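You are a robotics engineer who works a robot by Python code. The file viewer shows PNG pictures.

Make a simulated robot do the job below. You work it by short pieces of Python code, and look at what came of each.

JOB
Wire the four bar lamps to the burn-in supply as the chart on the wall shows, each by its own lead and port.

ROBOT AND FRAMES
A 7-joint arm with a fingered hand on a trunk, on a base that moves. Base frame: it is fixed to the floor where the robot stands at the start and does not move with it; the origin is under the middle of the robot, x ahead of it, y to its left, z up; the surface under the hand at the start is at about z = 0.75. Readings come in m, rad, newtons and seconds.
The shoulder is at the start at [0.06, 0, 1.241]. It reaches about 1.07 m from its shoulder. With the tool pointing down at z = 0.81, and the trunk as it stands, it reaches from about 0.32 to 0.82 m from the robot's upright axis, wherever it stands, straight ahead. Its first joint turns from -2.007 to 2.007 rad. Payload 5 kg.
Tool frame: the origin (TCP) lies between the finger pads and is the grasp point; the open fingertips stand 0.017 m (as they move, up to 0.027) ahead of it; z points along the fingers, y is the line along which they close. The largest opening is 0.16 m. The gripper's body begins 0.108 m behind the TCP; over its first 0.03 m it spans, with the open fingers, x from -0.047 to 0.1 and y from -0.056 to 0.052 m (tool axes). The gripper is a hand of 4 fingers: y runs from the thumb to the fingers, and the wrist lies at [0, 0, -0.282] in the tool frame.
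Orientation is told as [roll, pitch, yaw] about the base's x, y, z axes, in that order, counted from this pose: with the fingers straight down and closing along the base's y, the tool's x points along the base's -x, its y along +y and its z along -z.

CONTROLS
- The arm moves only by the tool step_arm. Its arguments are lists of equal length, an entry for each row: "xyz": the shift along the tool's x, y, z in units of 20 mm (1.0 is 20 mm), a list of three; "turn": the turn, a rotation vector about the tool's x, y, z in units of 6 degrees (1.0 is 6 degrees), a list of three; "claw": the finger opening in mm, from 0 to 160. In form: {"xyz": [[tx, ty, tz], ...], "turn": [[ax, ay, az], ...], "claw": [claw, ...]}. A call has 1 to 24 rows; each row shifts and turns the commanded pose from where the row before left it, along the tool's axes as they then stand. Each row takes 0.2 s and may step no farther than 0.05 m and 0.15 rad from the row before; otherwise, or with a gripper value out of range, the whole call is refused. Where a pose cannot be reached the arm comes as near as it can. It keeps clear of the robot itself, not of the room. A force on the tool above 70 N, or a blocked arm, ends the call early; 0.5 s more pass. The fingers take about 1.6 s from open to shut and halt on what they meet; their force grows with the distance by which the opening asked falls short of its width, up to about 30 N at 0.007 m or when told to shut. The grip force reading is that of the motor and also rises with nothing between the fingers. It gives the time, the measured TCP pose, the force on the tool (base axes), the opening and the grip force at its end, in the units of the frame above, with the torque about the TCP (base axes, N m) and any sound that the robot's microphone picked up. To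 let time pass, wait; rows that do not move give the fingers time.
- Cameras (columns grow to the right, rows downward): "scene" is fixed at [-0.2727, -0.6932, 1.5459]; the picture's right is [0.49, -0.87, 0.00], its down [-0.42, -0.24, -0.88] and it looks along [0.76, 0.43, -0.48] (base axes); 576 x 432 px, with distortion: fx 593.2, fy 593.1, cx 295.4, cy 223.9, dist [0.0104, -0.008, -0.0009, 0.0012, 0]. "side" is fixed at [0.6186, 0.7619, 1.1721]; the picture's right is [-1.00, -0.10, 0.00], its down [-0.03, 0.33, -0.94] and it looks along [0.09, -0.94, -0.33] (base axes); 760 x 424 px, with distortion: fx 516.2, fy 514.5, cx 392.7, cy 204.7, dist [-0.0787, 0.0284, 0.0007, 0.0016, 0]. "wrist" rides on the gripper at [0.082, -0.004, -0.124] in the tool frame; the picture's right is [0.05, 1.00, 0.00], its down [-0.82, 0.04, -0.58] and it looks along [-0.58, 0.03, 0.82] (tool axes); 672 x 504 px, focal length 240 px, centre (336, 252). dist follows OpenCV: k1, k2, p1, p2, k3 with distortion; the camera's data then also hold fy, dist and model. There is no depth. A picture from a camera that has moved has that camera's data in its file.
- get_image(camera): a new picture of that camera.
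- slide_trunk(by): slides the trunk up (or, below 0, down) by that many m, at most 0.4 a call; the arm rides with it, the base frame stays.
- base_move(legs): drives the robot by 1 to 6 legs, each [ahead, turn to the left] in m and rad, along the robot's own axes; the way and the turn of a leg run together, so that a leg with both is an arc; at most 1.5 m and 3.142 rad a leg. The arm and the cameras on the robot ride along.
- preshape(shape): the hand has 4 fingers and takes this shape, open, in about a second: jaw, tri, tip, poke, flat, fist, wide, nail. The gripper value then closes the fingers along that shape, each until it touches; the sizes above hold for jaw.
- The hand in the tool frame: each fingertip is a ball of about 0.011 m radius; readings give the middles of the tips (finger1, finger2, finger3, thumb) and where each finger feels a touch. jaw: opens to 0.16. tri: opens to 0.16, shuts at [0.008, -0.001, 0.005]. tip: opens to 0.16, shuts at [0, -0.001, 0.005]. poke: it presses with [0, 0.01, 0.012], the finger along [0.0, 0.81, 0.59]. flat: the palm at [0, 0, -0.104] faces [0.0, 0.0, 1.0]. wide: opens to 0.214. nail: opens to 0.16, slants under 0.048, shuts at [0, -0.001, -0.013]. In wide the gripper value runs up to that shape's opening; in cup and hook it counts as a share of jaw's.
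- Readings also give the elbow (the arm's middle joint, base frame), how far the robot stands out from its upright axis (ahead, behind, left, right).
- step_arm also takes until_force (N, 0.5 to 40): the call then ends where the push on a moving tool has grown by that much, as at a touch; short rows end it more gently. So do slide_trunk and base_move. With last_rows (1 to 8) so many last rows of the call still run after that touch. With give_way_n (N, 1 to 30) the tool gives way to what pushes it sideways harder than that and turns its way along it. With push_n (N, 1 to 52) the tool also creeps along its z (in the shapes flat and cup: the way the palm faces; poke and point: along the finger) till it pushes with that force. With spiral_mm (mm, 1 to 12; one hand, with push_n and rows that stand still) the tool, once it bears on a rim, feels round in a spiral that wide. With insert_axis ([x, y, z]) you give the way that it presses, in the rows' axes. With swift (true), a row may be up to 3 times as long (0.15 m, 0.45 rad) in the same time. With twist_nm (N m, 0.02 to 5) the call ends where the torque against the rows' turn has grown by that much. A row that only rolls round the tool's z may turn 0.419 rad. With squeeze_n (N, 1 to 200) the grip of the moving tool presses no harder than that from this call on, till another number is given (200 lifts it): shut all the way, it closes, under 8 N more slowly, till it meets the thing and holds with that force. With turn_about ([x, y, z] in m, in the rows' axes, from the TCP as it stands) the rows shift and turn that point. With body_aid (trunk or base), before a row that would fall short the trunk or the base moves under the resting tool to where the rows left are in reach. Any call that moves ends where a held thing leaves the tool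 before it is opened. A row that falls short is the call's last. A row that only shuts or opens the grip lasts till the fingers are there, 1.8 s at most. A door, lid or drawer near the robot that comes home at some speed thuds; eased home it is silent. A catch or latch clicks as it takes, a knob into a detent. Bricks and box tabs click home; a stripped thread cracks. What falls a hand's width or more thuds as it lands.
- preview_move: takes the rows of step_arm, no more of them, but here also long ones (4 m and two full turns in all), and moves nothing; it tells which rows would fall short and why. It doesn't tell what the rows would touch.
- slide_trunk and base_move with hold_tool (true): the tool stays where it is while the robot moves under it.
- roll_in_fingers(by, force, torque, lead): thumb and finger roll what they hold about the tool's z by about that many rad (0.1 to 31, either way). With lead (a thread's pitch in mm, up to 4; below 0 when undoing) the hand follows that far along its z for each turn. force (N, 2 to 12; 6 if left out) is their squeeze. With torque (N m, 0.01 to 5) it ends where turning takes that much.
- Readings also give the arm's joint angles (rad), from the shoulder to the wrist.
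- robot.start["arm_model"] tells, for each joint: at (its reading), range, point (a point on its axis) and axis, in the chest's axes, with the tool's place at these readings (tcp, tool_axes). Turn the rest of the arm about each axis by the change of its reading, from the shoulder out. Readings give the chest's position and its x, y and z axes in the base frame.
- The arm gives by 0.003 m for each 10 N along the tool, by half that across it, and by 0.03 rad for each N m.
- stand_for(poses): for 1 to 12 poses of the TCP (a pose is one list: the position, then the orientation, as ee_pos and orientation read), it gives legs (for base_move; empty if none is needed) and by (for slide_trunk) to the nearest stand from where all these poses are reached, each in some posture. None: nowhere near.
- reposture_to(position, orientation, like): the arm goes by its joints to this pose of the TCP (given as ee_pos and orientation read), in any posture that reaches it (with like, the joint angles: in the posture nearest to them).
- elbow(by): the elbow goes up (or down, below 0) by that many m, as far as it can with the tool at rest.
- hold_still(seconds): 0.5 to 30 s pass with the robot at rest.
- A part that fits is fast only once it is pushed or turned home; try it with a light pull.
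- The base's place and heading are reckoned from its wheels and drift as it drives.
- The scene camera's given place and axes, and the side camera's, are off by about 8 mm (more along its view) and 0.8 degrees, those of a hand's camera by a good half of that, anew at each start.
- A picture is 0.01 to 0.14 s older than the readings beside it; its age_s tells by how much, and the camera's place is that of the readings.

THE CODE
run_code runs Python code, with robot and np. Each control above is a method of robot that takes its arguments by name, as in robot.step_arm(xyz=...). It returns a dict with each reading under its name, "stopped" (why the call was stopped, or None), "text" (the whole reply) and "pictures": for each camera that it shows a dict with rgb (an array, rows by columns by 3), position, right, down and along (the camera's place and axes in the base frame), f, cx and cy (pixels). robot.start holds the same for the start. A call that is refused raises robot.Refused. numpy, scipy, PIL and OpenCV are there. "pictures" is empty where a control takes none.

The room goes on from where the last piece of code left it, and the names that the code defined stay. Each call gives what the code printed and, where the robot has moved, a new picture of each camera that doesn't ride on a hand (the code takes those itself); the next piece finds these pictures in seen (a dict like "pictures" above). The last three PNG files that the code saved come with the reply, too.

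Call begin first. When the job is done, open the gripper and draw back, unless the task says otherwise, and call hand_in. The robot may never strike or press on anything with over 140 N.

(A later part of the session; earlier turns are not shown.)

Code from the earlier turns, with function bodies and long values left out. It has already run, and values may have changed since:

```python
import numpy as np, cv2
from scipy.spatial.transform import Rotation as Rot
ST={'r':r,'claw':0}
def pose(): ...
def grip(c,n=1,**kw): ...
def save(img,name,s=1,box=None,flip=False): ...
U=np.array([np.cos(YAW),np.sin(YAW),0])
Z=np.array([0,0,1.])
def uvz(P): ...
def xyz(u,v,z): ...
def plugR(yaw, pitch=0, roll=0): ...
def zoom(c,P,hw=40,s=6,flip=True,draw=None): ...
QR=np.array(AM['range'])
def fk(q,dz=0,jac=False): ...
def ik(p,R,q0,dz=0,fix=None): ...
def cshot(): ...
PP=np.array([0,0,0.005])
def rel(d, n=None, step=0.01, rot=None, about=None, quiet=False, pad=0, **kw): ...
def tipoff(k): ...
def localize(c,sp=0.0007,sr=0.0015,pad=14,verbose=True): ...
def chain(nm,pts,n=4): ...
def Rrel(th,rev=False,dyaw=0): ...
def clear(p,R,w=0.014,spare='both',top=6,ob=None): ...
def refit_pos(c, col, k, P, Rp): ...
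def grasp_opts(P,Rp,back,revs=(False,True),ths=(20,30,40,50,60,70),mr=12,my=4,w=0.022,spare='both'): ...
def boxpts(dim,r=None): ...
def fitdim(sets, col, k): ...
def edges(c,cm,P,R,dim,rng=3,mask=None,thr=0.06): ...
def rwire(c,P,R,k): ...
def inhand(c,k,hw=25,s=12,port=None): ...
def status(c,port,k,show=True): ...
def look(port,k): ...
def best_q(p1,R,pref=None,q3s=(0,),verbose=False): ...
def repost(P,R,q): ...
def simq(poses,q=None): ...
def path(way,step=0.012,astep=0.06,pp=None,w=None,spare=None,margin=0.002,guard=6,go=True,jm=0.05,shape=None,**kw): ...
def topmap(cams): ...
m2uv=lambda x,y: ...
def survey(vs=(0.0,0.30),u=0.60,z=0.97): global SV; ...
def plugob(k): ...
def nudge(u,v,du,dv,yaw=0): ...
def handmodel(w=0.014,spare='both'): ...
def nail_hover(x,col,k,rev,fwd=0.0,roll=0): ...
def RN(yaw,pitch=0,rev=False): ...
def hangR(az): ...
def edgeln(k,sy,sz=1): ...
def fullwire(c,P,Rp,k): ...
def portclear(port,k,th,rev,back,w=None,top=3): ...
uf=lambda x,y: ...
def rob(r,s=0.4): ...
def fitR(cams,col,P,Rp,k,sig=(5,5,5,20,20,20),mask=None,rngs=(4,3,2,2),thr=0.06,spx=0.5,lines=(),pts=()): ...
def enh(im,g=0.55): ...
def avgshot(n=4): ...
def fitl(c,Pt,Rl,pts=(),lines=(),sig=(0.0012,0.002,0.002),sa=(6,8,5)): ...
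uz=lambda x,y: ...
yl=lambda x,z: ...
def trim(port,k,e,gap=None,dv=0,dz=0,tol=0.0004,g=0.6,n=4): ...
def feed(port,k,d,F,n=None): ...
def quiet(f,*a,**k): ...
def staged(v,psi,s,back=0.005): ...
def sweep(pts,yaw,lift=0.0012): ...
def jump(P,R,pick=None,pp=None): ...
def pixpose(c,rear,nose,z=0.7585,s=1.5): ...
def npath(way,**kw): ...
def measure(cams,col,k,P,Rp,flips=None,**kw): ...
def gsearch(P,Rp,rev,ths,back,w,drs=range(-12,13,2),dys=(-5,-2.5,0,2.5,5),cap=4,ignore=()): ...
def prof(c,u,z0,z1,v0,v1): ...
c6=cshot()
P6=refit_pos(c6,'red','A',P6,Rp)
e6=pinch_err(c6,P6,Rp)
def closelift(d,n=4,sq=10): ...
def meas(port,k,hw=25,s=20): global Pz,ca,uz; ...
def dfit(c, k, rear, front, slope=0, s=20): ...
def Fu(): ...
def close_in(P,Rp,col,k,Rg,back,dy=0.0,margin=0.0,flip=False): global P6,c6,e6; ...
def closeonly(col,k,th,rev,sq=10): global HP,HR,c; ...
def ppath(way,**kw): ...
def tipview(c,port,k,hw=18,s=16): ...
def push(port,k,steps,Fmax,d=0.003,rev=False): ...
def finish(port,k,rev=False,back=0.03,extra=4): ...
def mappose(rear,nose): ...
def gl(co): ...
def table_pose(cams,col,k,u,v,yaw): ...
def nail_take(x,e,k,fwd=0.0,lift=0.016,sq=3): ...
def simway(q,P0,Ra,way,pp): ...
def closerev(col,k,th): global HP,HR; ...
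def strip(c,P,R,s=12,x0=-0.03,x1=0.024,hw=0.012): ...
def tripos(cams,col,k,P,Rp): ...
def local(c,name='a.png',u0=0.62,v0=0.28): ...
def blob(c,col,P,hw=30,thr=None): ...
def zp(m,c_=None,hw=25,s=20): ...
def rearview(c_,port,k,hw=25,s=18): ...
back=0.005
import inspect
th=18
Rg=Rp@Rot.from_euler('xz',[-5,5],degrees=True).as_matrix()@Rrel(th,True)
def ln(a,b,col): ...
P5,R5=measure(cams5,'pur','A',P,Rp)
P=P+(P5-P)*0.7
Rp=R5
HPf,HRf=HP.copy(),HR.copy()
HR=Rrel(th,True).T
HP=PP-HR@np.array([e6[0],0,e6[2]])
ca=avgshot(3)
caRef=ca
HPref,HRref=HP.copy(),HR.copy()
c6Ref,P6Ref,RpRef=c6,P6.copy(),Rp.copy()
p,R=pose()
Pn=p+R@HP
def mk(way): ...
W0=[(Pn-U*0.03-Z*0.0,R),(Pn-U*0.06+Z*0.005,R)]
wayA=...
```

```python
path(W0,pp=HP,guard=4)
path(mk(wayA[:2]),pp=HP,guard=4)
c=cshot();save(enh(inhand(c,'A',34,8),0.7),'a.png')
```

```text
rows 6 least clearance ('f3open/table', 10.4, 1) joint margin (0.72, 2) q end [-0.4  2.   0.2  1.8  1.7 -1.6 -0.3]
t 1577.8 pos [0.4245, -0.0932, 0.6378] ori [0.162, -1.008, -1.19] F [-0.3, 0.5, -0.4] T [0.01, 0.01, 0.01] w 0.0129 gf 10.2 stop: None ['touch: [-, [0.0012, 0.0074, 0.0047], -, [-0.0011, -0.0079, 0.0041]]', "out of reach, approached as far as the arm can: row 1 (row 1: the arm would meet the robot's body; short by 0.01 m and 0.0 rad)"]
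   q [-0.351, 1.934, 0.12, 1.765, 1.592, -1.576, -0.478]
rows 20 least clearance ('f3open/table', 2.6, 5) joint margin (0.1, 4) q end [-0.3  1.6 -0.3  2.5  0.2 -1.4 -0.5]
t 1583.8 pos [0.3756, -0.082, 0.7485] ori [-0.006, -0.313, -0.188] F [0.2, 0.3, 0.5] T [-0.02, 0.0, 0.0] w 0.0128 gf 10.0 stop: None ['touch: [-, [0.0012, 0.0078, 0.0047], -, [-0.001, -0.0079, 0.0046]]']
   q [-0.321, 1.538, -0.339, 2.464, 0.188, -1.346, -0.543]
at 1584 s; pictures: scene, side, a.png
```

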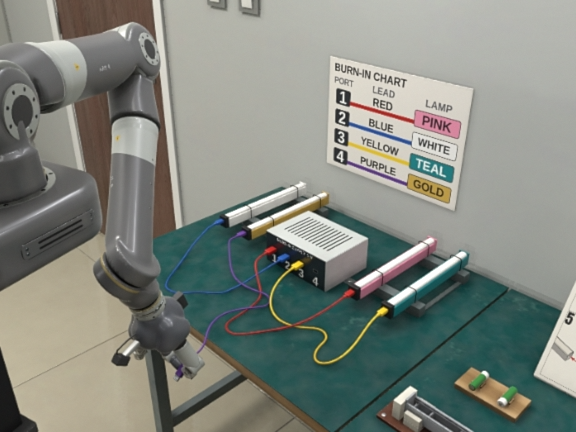

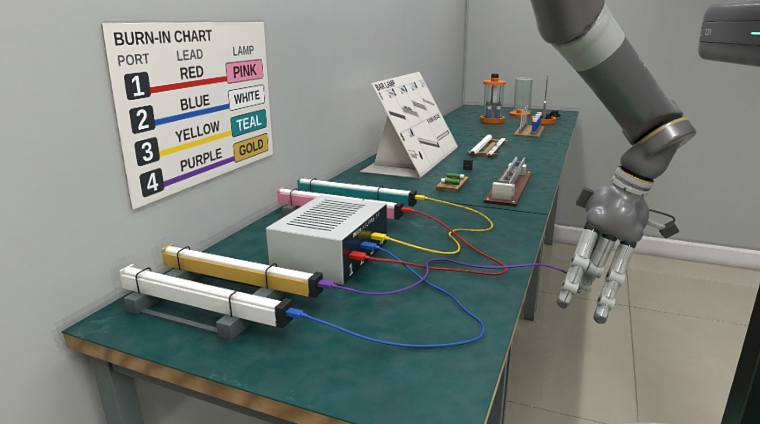

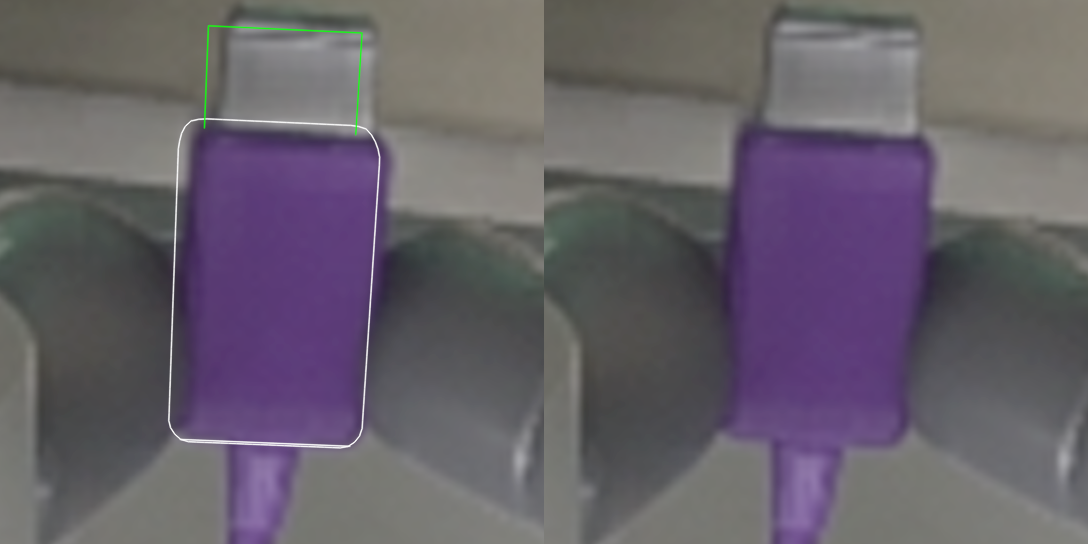

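```python
for w_ in wayA[2:4]:
    r=path(mk([w_]),pp=HP,guard=4)
    if 'out of reach' in r['text']: break
c=cshot();save(enh(inhand(c,'A',34,8),0.7),'a.png')
```

```text
rows 10 least clearance ('f3in/table', 53.2, 1) joint margin (0.08, 4) q end [-0.5  1.4 -0.7  2.5 -0.6 -1.1 -0.6]
t 1588.1 pos [0.3826, -0.1258, 0.8158] ori [-0.004, -0.041, 0.343] F [0.8, -0.8, -0.4] T [-0.02, -0.03, -0.02] w 0.0127 gf 10.1 stop: None ['touch: [-, [-0.0008, 0.0075, 0.0048], -, [-0.0014, -0.008, 0.0041]]']
   q [-0.468, 1.41, -0.744, 2.461, -0.616, -1.15, -0.604]
rows 14 least clearance ('tnail/table', 63.6, 2) joint margin (0.11, 4) q end [-0.7  1.5 -1.   2.3 -1.  -1.2 -0.9]
t 1592.2 pos [0.439, -0.1773, 0.8656] ori [0.005, 0.172, 1.126] F [0.0, 0.6, 0.0] T [0.01, -0.01, -0.02] w 0.0127 gf 10.4 stop: None ['touch: [-, [-0.0002, 0.0078, 0.005], -, [-0.0003, -0.0079, 0.0043]]']
   q [-0.691, 1.492, -1.047, 2.337, -1.004, -1.155, -0.902]
at 1593 s; pictures: scene, side, a.png
```

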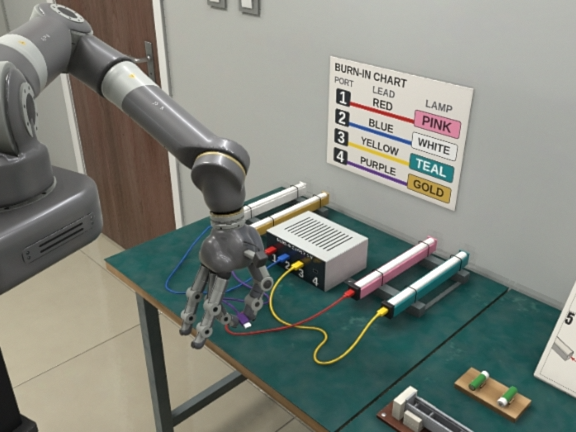

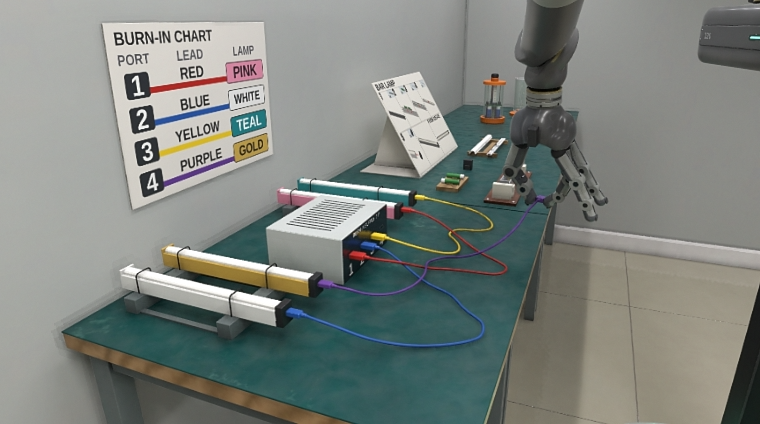

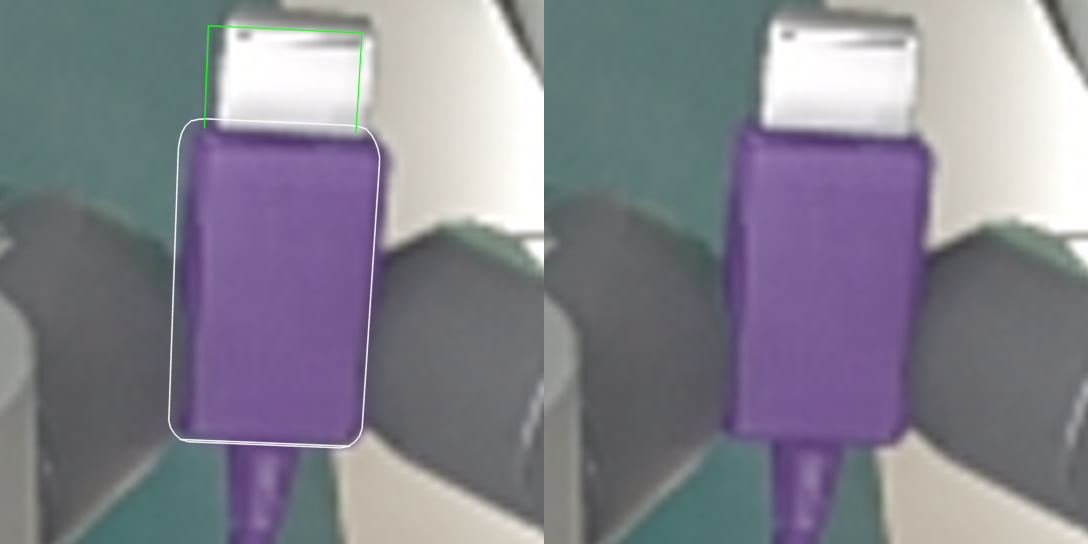

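```python
for w_ in [((0.57,-0.04,0.88),320,-5),((0.64,0.02,0.89),360,-8)]:
    r=path(mk([w_]),pp=HP,guard=4)
    if 'out of reach' in r['text']: break
print(ST['r'].keys());print(ST['r'].get('chest'))
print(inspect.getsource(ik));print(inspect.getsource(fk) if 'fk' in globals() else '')
```

```text
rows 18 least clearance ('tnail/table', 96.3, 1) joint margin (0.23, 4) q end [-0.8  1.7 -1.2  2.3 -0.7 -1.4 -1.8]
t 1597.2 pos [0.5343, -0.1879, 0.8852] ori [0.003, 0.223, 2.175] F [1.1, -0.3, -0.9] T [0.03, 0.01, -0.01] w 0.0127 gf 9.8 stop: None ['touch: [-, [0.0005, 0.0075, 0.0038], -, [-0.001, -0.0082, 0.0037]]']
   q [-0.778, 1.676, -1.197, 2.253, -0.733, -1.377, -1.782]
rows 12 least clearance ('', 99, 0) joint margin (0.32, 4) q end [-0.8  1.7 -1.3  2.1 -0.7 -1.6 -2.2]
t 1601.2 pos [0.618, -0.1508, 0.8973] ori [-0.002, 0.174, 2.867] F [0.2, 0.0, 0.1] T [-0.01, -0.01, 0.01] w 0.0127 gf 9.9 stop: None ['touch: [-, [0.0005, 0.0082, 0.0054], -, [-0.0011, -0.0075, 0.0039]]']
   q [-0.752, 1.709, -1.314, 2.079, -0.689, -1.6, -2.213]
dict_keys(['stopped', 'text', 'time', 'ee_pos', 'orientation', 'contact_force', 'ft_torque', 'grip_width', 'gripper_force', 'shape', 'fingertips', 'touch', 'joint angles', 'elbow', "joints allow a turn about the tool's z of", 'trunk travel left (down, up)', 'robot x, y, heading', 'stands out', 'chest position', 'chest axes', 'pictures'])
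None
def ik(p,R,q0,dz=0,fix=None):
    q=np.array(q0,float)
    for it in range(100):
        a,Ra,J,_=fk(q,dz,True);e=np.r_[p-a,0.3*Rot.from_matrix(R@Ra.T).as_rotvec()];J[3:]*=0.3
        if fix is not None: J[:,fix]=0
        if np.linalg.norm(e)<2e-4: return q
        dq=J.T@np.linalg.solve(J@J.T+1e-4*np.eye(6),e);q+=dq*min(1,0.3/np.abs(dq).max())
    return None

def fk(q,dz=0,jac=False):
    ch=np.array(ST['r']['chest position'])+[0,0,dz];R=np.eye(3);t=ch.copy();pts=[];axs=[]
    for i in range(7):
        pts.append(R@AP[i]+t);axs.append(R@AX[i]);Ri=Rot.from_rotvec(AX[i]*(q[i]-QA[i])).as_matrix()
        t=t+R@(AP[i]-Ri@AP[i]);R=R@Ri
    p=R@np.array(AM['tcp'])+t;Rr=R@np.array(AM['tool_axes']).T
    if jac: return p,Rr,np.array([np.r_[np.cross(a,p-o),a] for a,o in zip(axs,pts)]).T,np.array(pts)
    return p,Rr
at 1601 s; pictures: scene, side
```

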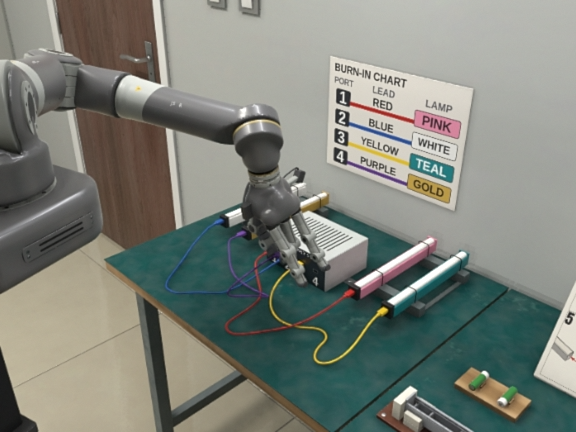

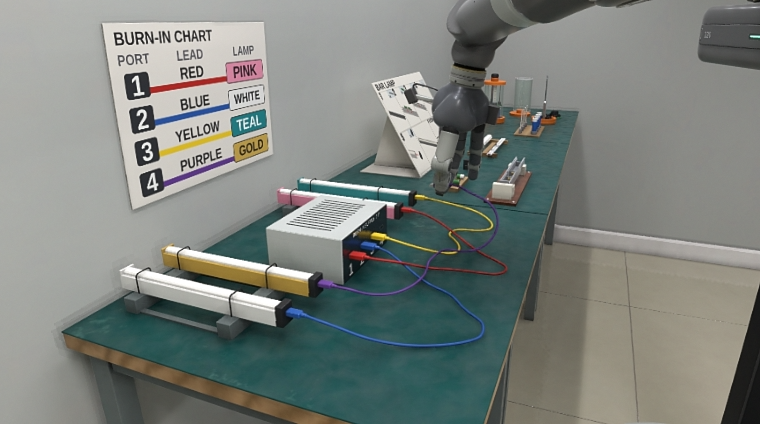

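```python
q0=np.array(ST['r']['joint angles']);print(ST['r']['chest position'],ST['r']['trunk travel left (down, up)'])
def simdz(q,way,dz,pp=PP):
    p,R=pose();P0=p+R@pp;Ra=R
    for i in range(1,6): q=ik(p,R,q,dz*i/5)
    print('  after slide',q.round(2))
    for P1,Rb in way:
        rv=Rot.from_matrix(Ra.T@Rb).as_rotvec();n=max(1,int(np.ceil(max(np.linalg.norm(P1-P0)/0.02,np.linalg.norm(rv)/0.08))));m=(9,0)
        for i in range(1,n+1):
            Ri=Ra@Rot.from_rotvec(rv*i/n).as_matrix();q=ik(P0+(P1-P0)*i/n-Ri@pp,Ri,q,dz)
            if q is None: print('  unreachable');return
            mm=np.minimum(q-QR[:,0],QR[:,1]-q)
            if mm.min()<m[0]: m=(round(float(mm.min()),2),int(mm.argmin())+1)
        print('  ',q.round(2),m,clear(P1-Rb@pp,Rb,0.013,'both',2));P0,Ra=P1,Rb
for lean in (20,25):
  Rl=plugR(0,-lean)@Rrel(0,True);Ri_=plugR(0)@Rrel(55,True)
  way=[(xyz(0.71,0.02,0.88),Rl),(xyz(0.735,0.02,0.848),Rl),(xyz(0.751,0.02,0.853),Rl),(xyz(0.70,0.02,0.87),Rl),(xyz(0.68,0.0257,0.84),Ri_),(xyz(0.70,0.0257,0.7954),Ri_),(xyz(0.74,0.0257,0.7954),Ri_)]
  for dz in (0,-0.1,-0.15):
    print(lean,dz);simdz(q0,way,dz)
```

```text
[0.0892, -0.0008, 1.3076] [-0.92, 0.07]
20 0
  after slide [-0.75  1.71 -1.31  2.08 -0.69 -1.6  -2.21]
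   [-0.31  1.67 -1.3   1.23 -1.17 -1.9  -1.58] (0.58, 4) [('f1in/pink_top', 52.9), ('f1in/pink_cap', 52.9)]
   [-0.22  1.72 -1.28  1.05 -1.17 -1.88 -1.51] (0.97, 6) [('thumb/supply', 14.5), ('f2/supply', 16.1)]
   [-0.18  1.71 -1.28  0.95 -1.18 -1.9  -1.45] (0.92, 4) [('tnail/supply', 5.7), ('fnail/supply', 7.0)]
   [-0.33  1.68 -1.3   1.26 -1.16 -1.89 -1.61] (0.97, 6) [('f1in/pink_top', 48.6), ('f1in/pink_cap', 48.6)]
   [-1.01  2.   -0.87  2.19  0.56 -1.3  -2.75] (0.25, 7) [('tnail/p3_boot', 48.6), ('thumb/p3_boot', 52.7)]
   [-0.98  2.06 -0.86  2.05  0.58 -1.2  -2.8 ] (0.2, 7) [('f3in/table', 9.9), ('f1in/pink_boot', 13.0)]
   [-0.91  2.07 -0.94  1.95  0.5  -1.15 -2.8 ] (0.2, 7) [('thumb/p3_plug', -1.7), ('thumb/p3_boot', 0.5)]
20 -0.1
  after slide [-0.76  1.58 -1.49  2.14 -0.84 -1.72 -2.16]
   [-0.34  1.51 -1.35  1.31 -1.22 -2.03 -1.56] (0.53, 4) [('f1in/pink_top', 52.9), ('f1in/pink_cap', 52.9)]
   [-0.27  1.56 -1.32  1.16 -1.21 -2.   -1.5 ] (0.84, 6) [('thumb/supply', 14.5), ('f2/supply', 16.1)]
   [-0.23  1.56 -1.31  1.07 -1.22 -2.02 -1.44] (0.84, 6) [('tnail/supply', 5.7), ('fnail/supply', 7.0)]
   [-0.36  1.53 -1.35  1.35 -1.22 -2.01 -1.59] (0.85, 6) [('f1in/pink_top', 48.6), ('f1in/pink_cap', 48.6)]
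   [-0.97  1.81 -1.02  2.38  0.39 -1.43 -2.7 ] (0.19, 4) [('tnail/p3_boot', 48.6), ('thumb/p3_boot', 52.7)]
   [-0.94  1.88 -0.98  2.26  0.43 -1.35 -2.74] (0.23, 4) [('f3in/table', 9.9), ('f1in/pink_boot', 13.0)]
   [-0.89  1.88 -1.05  2.16  0.35 -1.29 -2.73] (0.26, 7) [('thumb/p3_plug', -1.7), ('thumb/p3_boot', 0.5)]
20 -0.15
  after slide [-0.77  1.51 -1.58  2.14 -0.92 -1.78 -2.13]
   [-0.35  1.44 -1.38  1.32 -1.25 -2.09 -1.53] (0.53, 4) [('f1in/pink_top', 52.9), ('f1in/pink_cap', 52.9)]
   [-0.28  1.49 -1.34  1.19 -1.24 -2.07 -1.47] (0.78, 6) [('thumb/supply', 14.5), ('f2/supply', 16.1)]
   [-0.24  1.48 -1.32  1.1  -1.24 -2.09 -1.42] (0.78, 6) [('tnail/supply', 5.7), ('fnail/supply', 7.0)]
   [-0.37  1.45 -1.38  1.37 -1.25 -2.07 -1.56] (0.78, 6) [('f1in/pink_top', 48.6), ('f1in/pink_cap', 48.6)]
   [-0.96  1.72 -1.12  2.45  0.28 -1.48 -2.68] (0.11, 4) [('tnail/p3_boot', 48.6), ('thumb/p3_boot', 52.7)]
   [-0.93  1.79 -1.06  2.34  0.34 -1.41 -2.71] (0.15, 4) [('f3in/table', 9.9), ('f1in/pink_boot', 13.0)]
   [-0.88  1.8  -1.12  2.24  0.26 -1.35 -2.7 ] (0.26, 4) [('thumb/p3_plug', -1.7), ('thumb/p3_boot', 0.5)]
25 0
  after slide [-0.75  1.71 -1.31  2.08 -0.69 -1.6  -2.21]
   [-0.24  1.66 -1.26  1.09 -1.21 -1.99 -1.47] (0.58, 4) [('f1in/pink_top', 51.3), ('f1in/pink_cap', 51.3)]
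   [-0.13  1.72 -1.24  0.87 -1.22 -1.97 -1.37] (0.84, 4) [('thumb/supply', 14.4), ('f1in/pink_top', 15.1)]
   [-0.07  1.72 -1.23  0.76 -1.23 -2.   -1.29] (0.72, 4) [('tnail/supply', 6.8), ('fnail/supply', 7.9)]
   [-0.26  1.68 -1.26  1.13 -1.21 -1.96 -1.5 ] (0.87, 4) [('f1in/pink_boot', 46.7), ('f1in/pink_plug', 46.8)]
   [-1.01  1.99 -0.87  2.19  0.56 -1.3  -2.76] (0.24, 7) [('tnail/p3_boot', 48.6), ('thumb/p3_boot', 52.7)]
   [-0.97  2.06 -0.86  2.05  0.58 -1.21 -2.81] (0.19, 7) [('f3in/table', 9.9), ('f1in/pink_boot', 13.0)]
   [-0.9   2.06 -0.94  1.95  0.5  -1.15 -2.8 ] (0.19, 7) [('thumb/p3_plug', -1.7), ('thumb/p3_boot', 0.5)]
25 -0.1
  after slide [-0.76  1.58 -1.49  2.14 -0.84 -1.72 -2.16]
   [-0.28  1.51 -1.3   1.19 -1.26 -2.11 -1.45] (0.53, 4) [('f1in/pink_top', 51.3), ('f1in/pink_cap', 51.3)]
   [-0.19  1.56 -1.26  1.02 -1.25 -2.09 -1.37] (0.76, 6) [('thumb/supply', 14.4), ('f1in/pink_top', 15.1)]
   [-0.14  1.55 -1.24  0.91 -1.25 -2.12 -1.3 ] (0.74, 6) [('tnail/supply', 6.8), ('fnail/supply', 7.9)]
   [-0.3   1.52 -1.3   1.23 -1.26 -2.09 -1.48] (0.76, 6) [('f1in/pink_boot', 46.7), ('f1in/pink_plug', 46.8)]
   [-0.97  1.8  -1.02  2.38  0.39 -1.43 -2.71] (0.19, 4) [('tnail/p3_boot', 48.6), ('thumb/p3_boot', 52.7)]
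   [-0.94  1.87 -0.98  2.26  0.43 -1.35 -2.75] (0.23, 4) [('f3in/table', 9.9), ('f1in/pink_boot', 13.0)]
   [-0.88  1.88 -1.04  2.16  0.35 -1.29 -2.74] (0.26, 7) [('thumb/p3_plug', -1.7), ('thumb/p3_boot', 0.5)]
25 -0.15
  after slide [-0.77  1.51 -1.58  2.14 -0.92 -1.78 -2.13]
   [-0.28  1.43 -1.32  1.2  -1.28 -2.18 -1.42] (0.52, 4) [('f1in/pink_top', 51.3), ('f1in/pink_cap', 51.3)]
   [-0.21  1.48 -1.27  1.05 -1.27 -2.16 -1.35] (0.69, 6) [('thumb/supply', 14.4), ('f1in/pink_top', 15.1)]
   [-0.15  1.48 -1.25  0.95 -1.27 -2.19 -1.28] (0.67, 6) [('tnail/supply', 6.8), ('fnail/supply', 7.9)]
   [-0.31  1.44 -1.32  1.25 -1.28 -2.15 -1.46] (0.69, 6) [('f1in/pink_boot', 46.7), ('f1in/pink_plug', 46.8)]
   [-0.96  1.71 -1.12  2.45  0.28 -1.48 -2.69] (0.11, 4) [('tnail/p3_boot', 48.6), ('thumb/p3_boot', 52.7)]
   [-0.93  1.78 -1.06  2.34  0.34 -1.41 -2.72] (0.15, 4) [('f3in/table', 9.9), ('f1in/pink_boot', 13.0)]
   [-0.88  1.79 -1.12  2.24  0.26 -1.35 -2.71] (0.26, 4) [('thumb/p3_plug', -1.7), ('thumb/p3_boot', 0.5)]
at 1601 s; pictures: none, as the robot has not moved
```

```python
lean=25;Rl=plugR(0,-lean)@Rrel(0,True)
r=path([(xyz(0.70,0.02,0.885),Rl)],guard=4)
if 'out of reach' not in r['text']: r=path([(xyz(0.727,0.02,0.847),Rl)],guard=3,step=0.008)
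grip(0,2)
c=localize(avgshot(2));print(uvz(c['tcp']+c['R']@PP),uvz(c['tcp']+c['R']@(HP+HR@tipoff('A'))))
save(zoom(c,c['tcp']+c['R']@(PP+HR[:,0]*0.012),50,10,flip=False,draw=rwire(c,c['tcp']+c['R']@HP,c['R']@HR,'A')),'a.png',1)
save(np.hstack([strip(caRef,caRef['tcp']+caRef['R']@HPref,caRef['R']@HRref,s=16),strip(c,c['tcp']+c['R']@HP,c['R']@HR,s=16)]),'b.png',1)
```

```text
rows 11 least clearance ('f1in/pink_top', 60.3, 11) joint margin (0.55, 4) q end [-0.3  1.7 -1.3  1.2 -1.2 -2.  -1.5]
t 1604.2 pos [0.6813, -0.1705, 0.8907] ori [-0.002, -0.435, 2.866] F [0.3, -0.8, -0.3] T [-0.01, -0.01, 0.02] w 0.0127 gf 10.3 stop: None ['touch: [-, [0.0005, 0.0085, 0.0048], -, [-0.0013, -0.0081, 0.0044]]']
   q [-0.265, 1.649, -1.262, 1.152, -1.22, -1.979, -1.503]
rows 6 least clearance ('f1in/pink_top', 14.5, 6) joint margin (0.89, 6) q end [-0.2  1.7 -1.2  0.9 -1.2 -2.  -1.4]
t 1606.6 pos [0.7086, -0.177, 0.8491] ori [-0.001, -0.435, 2.872] F [0.1, -0.4, 0.2] T [0.02, 0.0, 0.01] w 0.0127 gf 10.0 stop: None ['touch: [-, [0.0002, 0.0077, 0.0058], -, [0.0, -0.0077, 0.0046]]']
   q [-0.152, 1.716, -1.23, 0.915, -1.229, -1.955, -1.403]
loc ['vent', 'vent'] shift uvz [ 2.18 -0.83 -1.11] rms px 0.07
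[0.73   0.019  0.8444] [0.7485 0.0191 0.8263]
at 1608 s; pictures: scene, side, a.png, b.png
```

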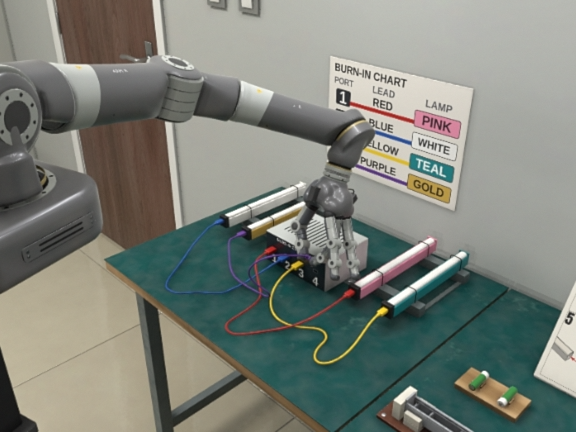

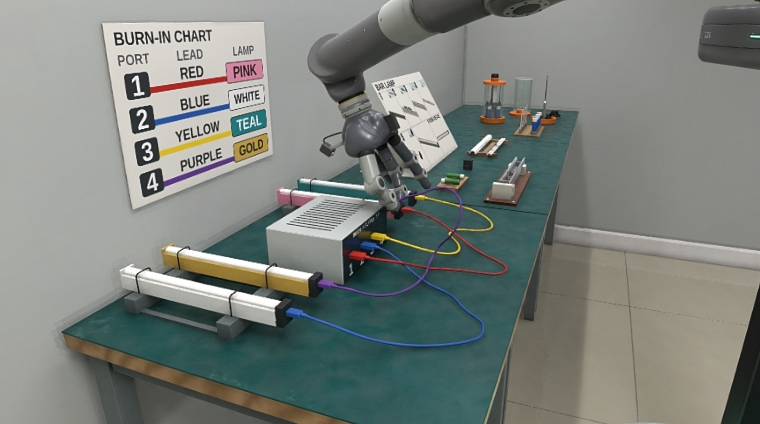

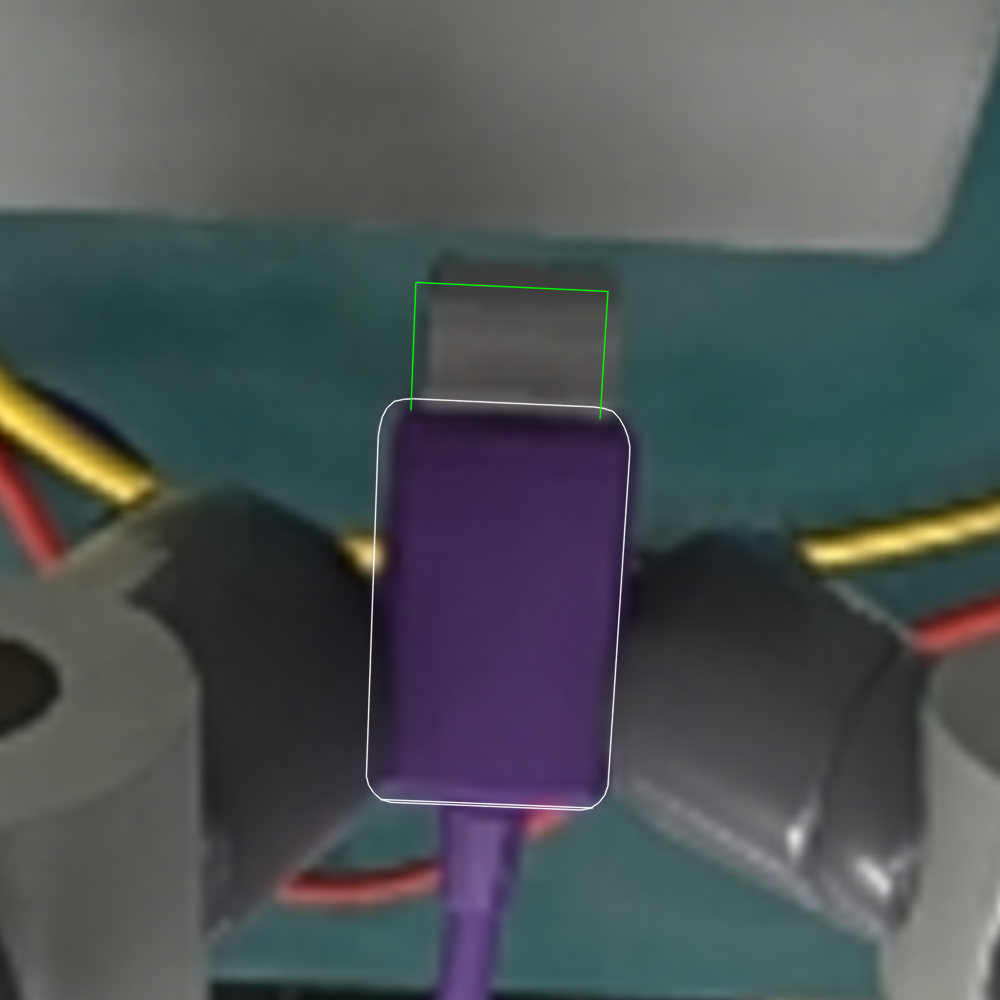

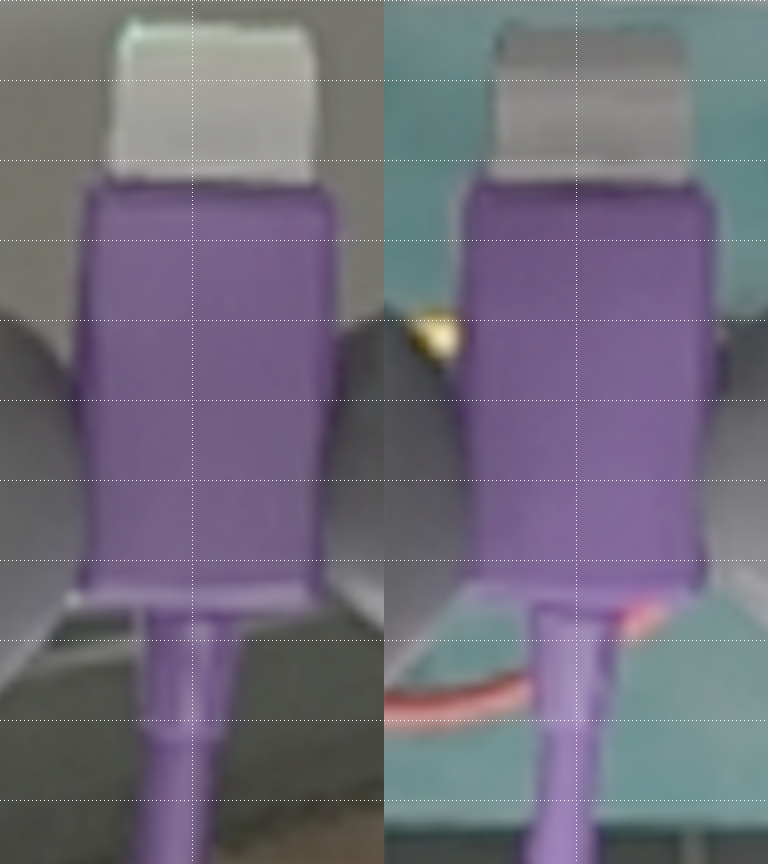

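```python
grip(0,2,squeeze_n=8)
def pstep(du,dz,F=4):
    r=rel(xyz(du,0,dz),n=max(2,int(abs(du)/0.001)),pad=2,until_force=F,quiet=True)
    st=r['stopped']
    if st: grip(0,2)
    c=localize(cshot(),verbose=False);t=ST['r']['text'].split('\n');mf=[l for l in t if l.startswith('mean force')]
    print('pinch',(uvz(c['tcp']+c['R']@PP)*1000).round(1),'F',uvz(np.array(eval(mf[0].split(':')[1]))).round(1) if mf else None,st and st[:40],ST['r']['grip_width'],[l for l in t if l.startswith(('touch','heard'))])
    return c,st
ims=[]
for du,dz in [(0.006,0.002),(0.003,0.0005),(0.003,0.001)]:
    c,st=pstep(du,dz);ims.append(zoom(c,c['tcp']+c['R']@(PP+HR[:,0]*0.006),40,7,flip=False,draw=rwire(c,c['tcp']+c['R']@HP,c['R']@HR,'A')))
    if st: break
save(np.hstack(ims),'a.png',1)
```

```text
pinch [734.8  18.4 846.6] F [-0.1 -0.2  0.1] None 0.0124 ['touch: [-, [0.0003, 0.0081, 0.0057], -, [0.0002, -0.008, 0.0039]]']
pinch [737.8  18.5 847. ] F [-0.2 -0.1  0. ] None 0.0124 ['touch: [-, [0.0, 0.0079, 0.0063], -, [0.0005, -0.0075, 0.004]]']
pinch [739.9  19.1 848. ] F [-0.7  0.1  0.1] None 0.0128 ['touch: [-, [-0.0007, 0.0085, 0.0061], -, [0.0005, -0.0084, 0.0041]]']
at 1615 s; pictures: scene, side, a.png
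```

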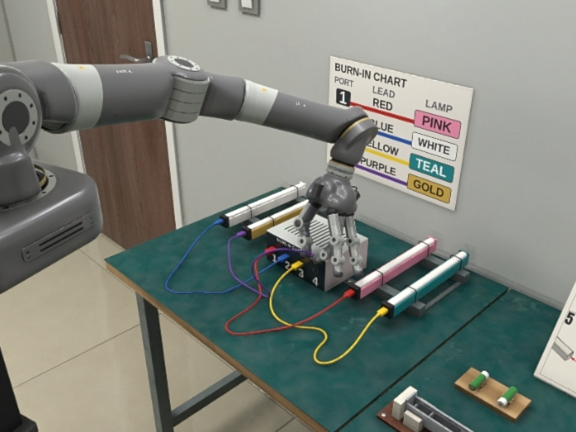

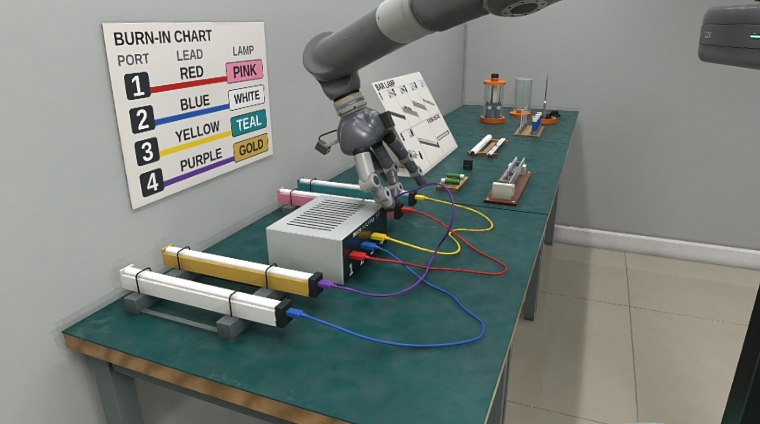

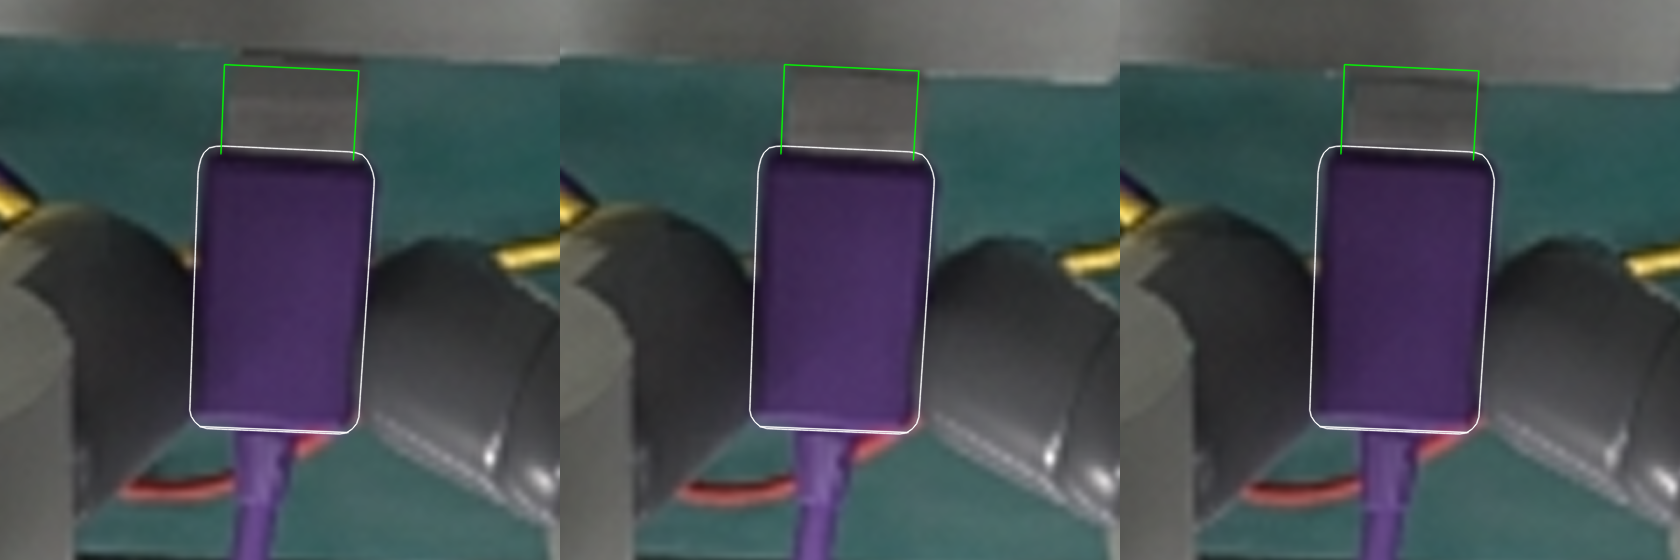

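```python
ims=[]
for du,dz in [(0.003,0.0012),(0.003,0.001)]:
    c,st=pstep(du,dz);ims.append(zoom(c,c['tcp']+c['R']@(PP+HR[:,0]*0.006),40,8,flip=False,draw=rwire(c,c['tcp']+c['R']@HP,c['R']@HR,'A')))
    if st: break
save(np.hstack(ims),'a.png',1)
```

```text
pinch [743.2  18.9 850.8] F [-1.7 -0.3  0.1] None 0.0129 ['touch: [-, [-0.0005, 0.0076, 0.0065], -, [0.0002, -0.0079, 0.004]]']
pinch [746.4  18.5 851.1] F [-1.9 -0.1  0.6] None 0.0132 ['touch: [-, [0.0001, 0.0081, 0.0063], -, [0.0001, -0.0083, 0.0046]]']
at 1618 s; pictures: scene, side, a.png
```

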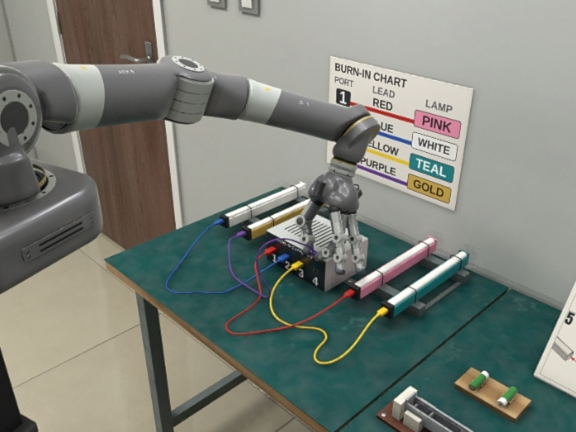

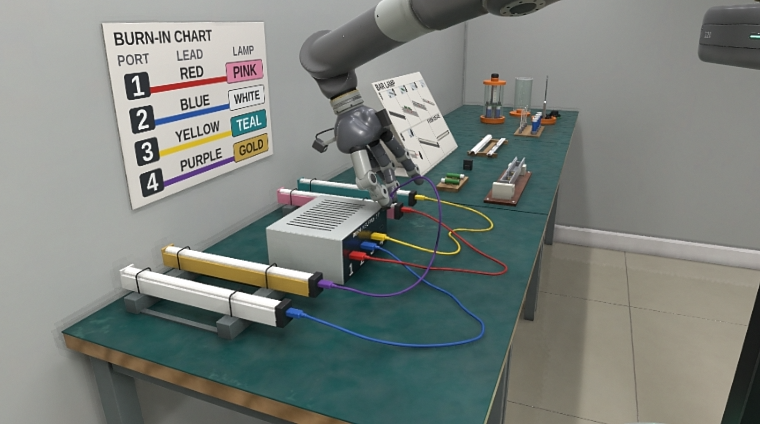

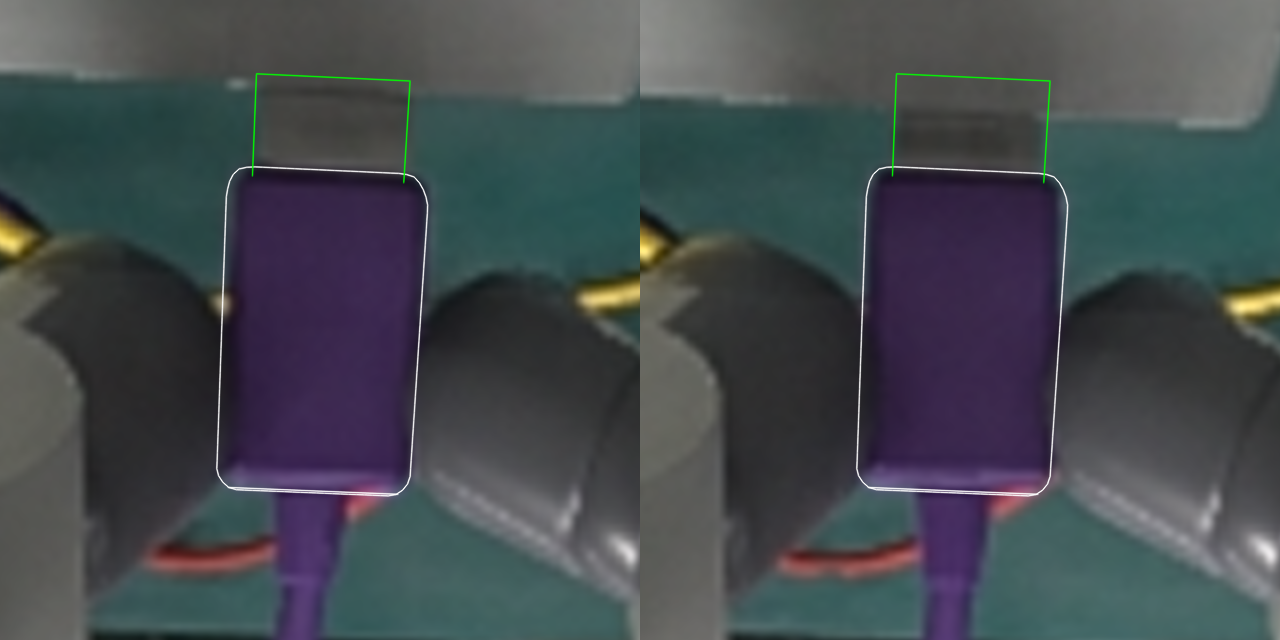

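```python
ims=[]
for du,dz in [(0.003,0.0003),(0.002,0.0)]:
    c,st=pstep(du,dz);ims.append(zoom(c,c['tcp']+c['R']@(PP+HR[:,0]*0.006),40,7,flip=False,draw=rwire(c,c['tcp']+c['R']@HP,c['R']@HR,'A')))
    if st: break
print(clear(c['tcp'],c['R'],0.013,'both',3))
rel(xyz(-0.022,0,0),n=8,pad=2,until_force=4)
c=localize(avgshot(3));cB=c
ims.append(zoom(c,c['tcp']+c['R']@(PP+HR[:,0]*0.006),40,7,flip=False,draw=rwire(c,c['tcp']+c['R']@HP,c['R']@HR,'A')))
save(np.hstack(ims),'a.png',1)
def hyp(th_,e=None):
    e=np.array([-0.0047,0,0.0005]) if e is None else e
    HR_=Rrel(th_,True).T;return PP-HR_@e,HR_
S=[strip(c6Ref,P6Ref,RpRef,s=14)]
for t_ in (35,45,55,65):
    a,b=hyp(t_);S.append(strip(c,c['tcp']+c['R']@a,c['R']@b,s=14))
save(np.hstack(S),'b.png',1)
```

```text
pinch [750.1  19.2 852.2] F [-1.5 -0.1  0. ] None 0.0132 ['touch: [-, [-0.0001, 0.0083, 0.0061], -, [-0.0003, -0.0078, 0.0048]]']
pinch [752.   19.3 851.6] F [-1.3 -0.2 -0.1] None 0.0132 ['touch: [-, [-0.0004, 0.0078, 0.0056], -, [0.0004, -0.0084, 0.0039]]']
[('tnail/supply', 5.3), ('fnail/supply', 6.2), ('thumb/supply', 6.7)]
t 1623.3 pos [0.7097, -0.1774, 0.8578] ori [0.003, -0.441, 2.871] F [-0.2, -0.5, -0.9] T [0.03, 0.0, 0.01] w 0.0132 gf 8.1 stop: None ['mean force: [-0.3, 0.17, 0.05]', 'touch: [-, [0.0, 0.0085, 0.0054], -, [-0.0004, -0.0087, 0.0041]]']
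loc ['vent', 'vent'] shift uvz [ 1.07 -0.22 -1.86] rms px 0.07
at 1625 s; pictures: scene, side, a.png, b.png
```

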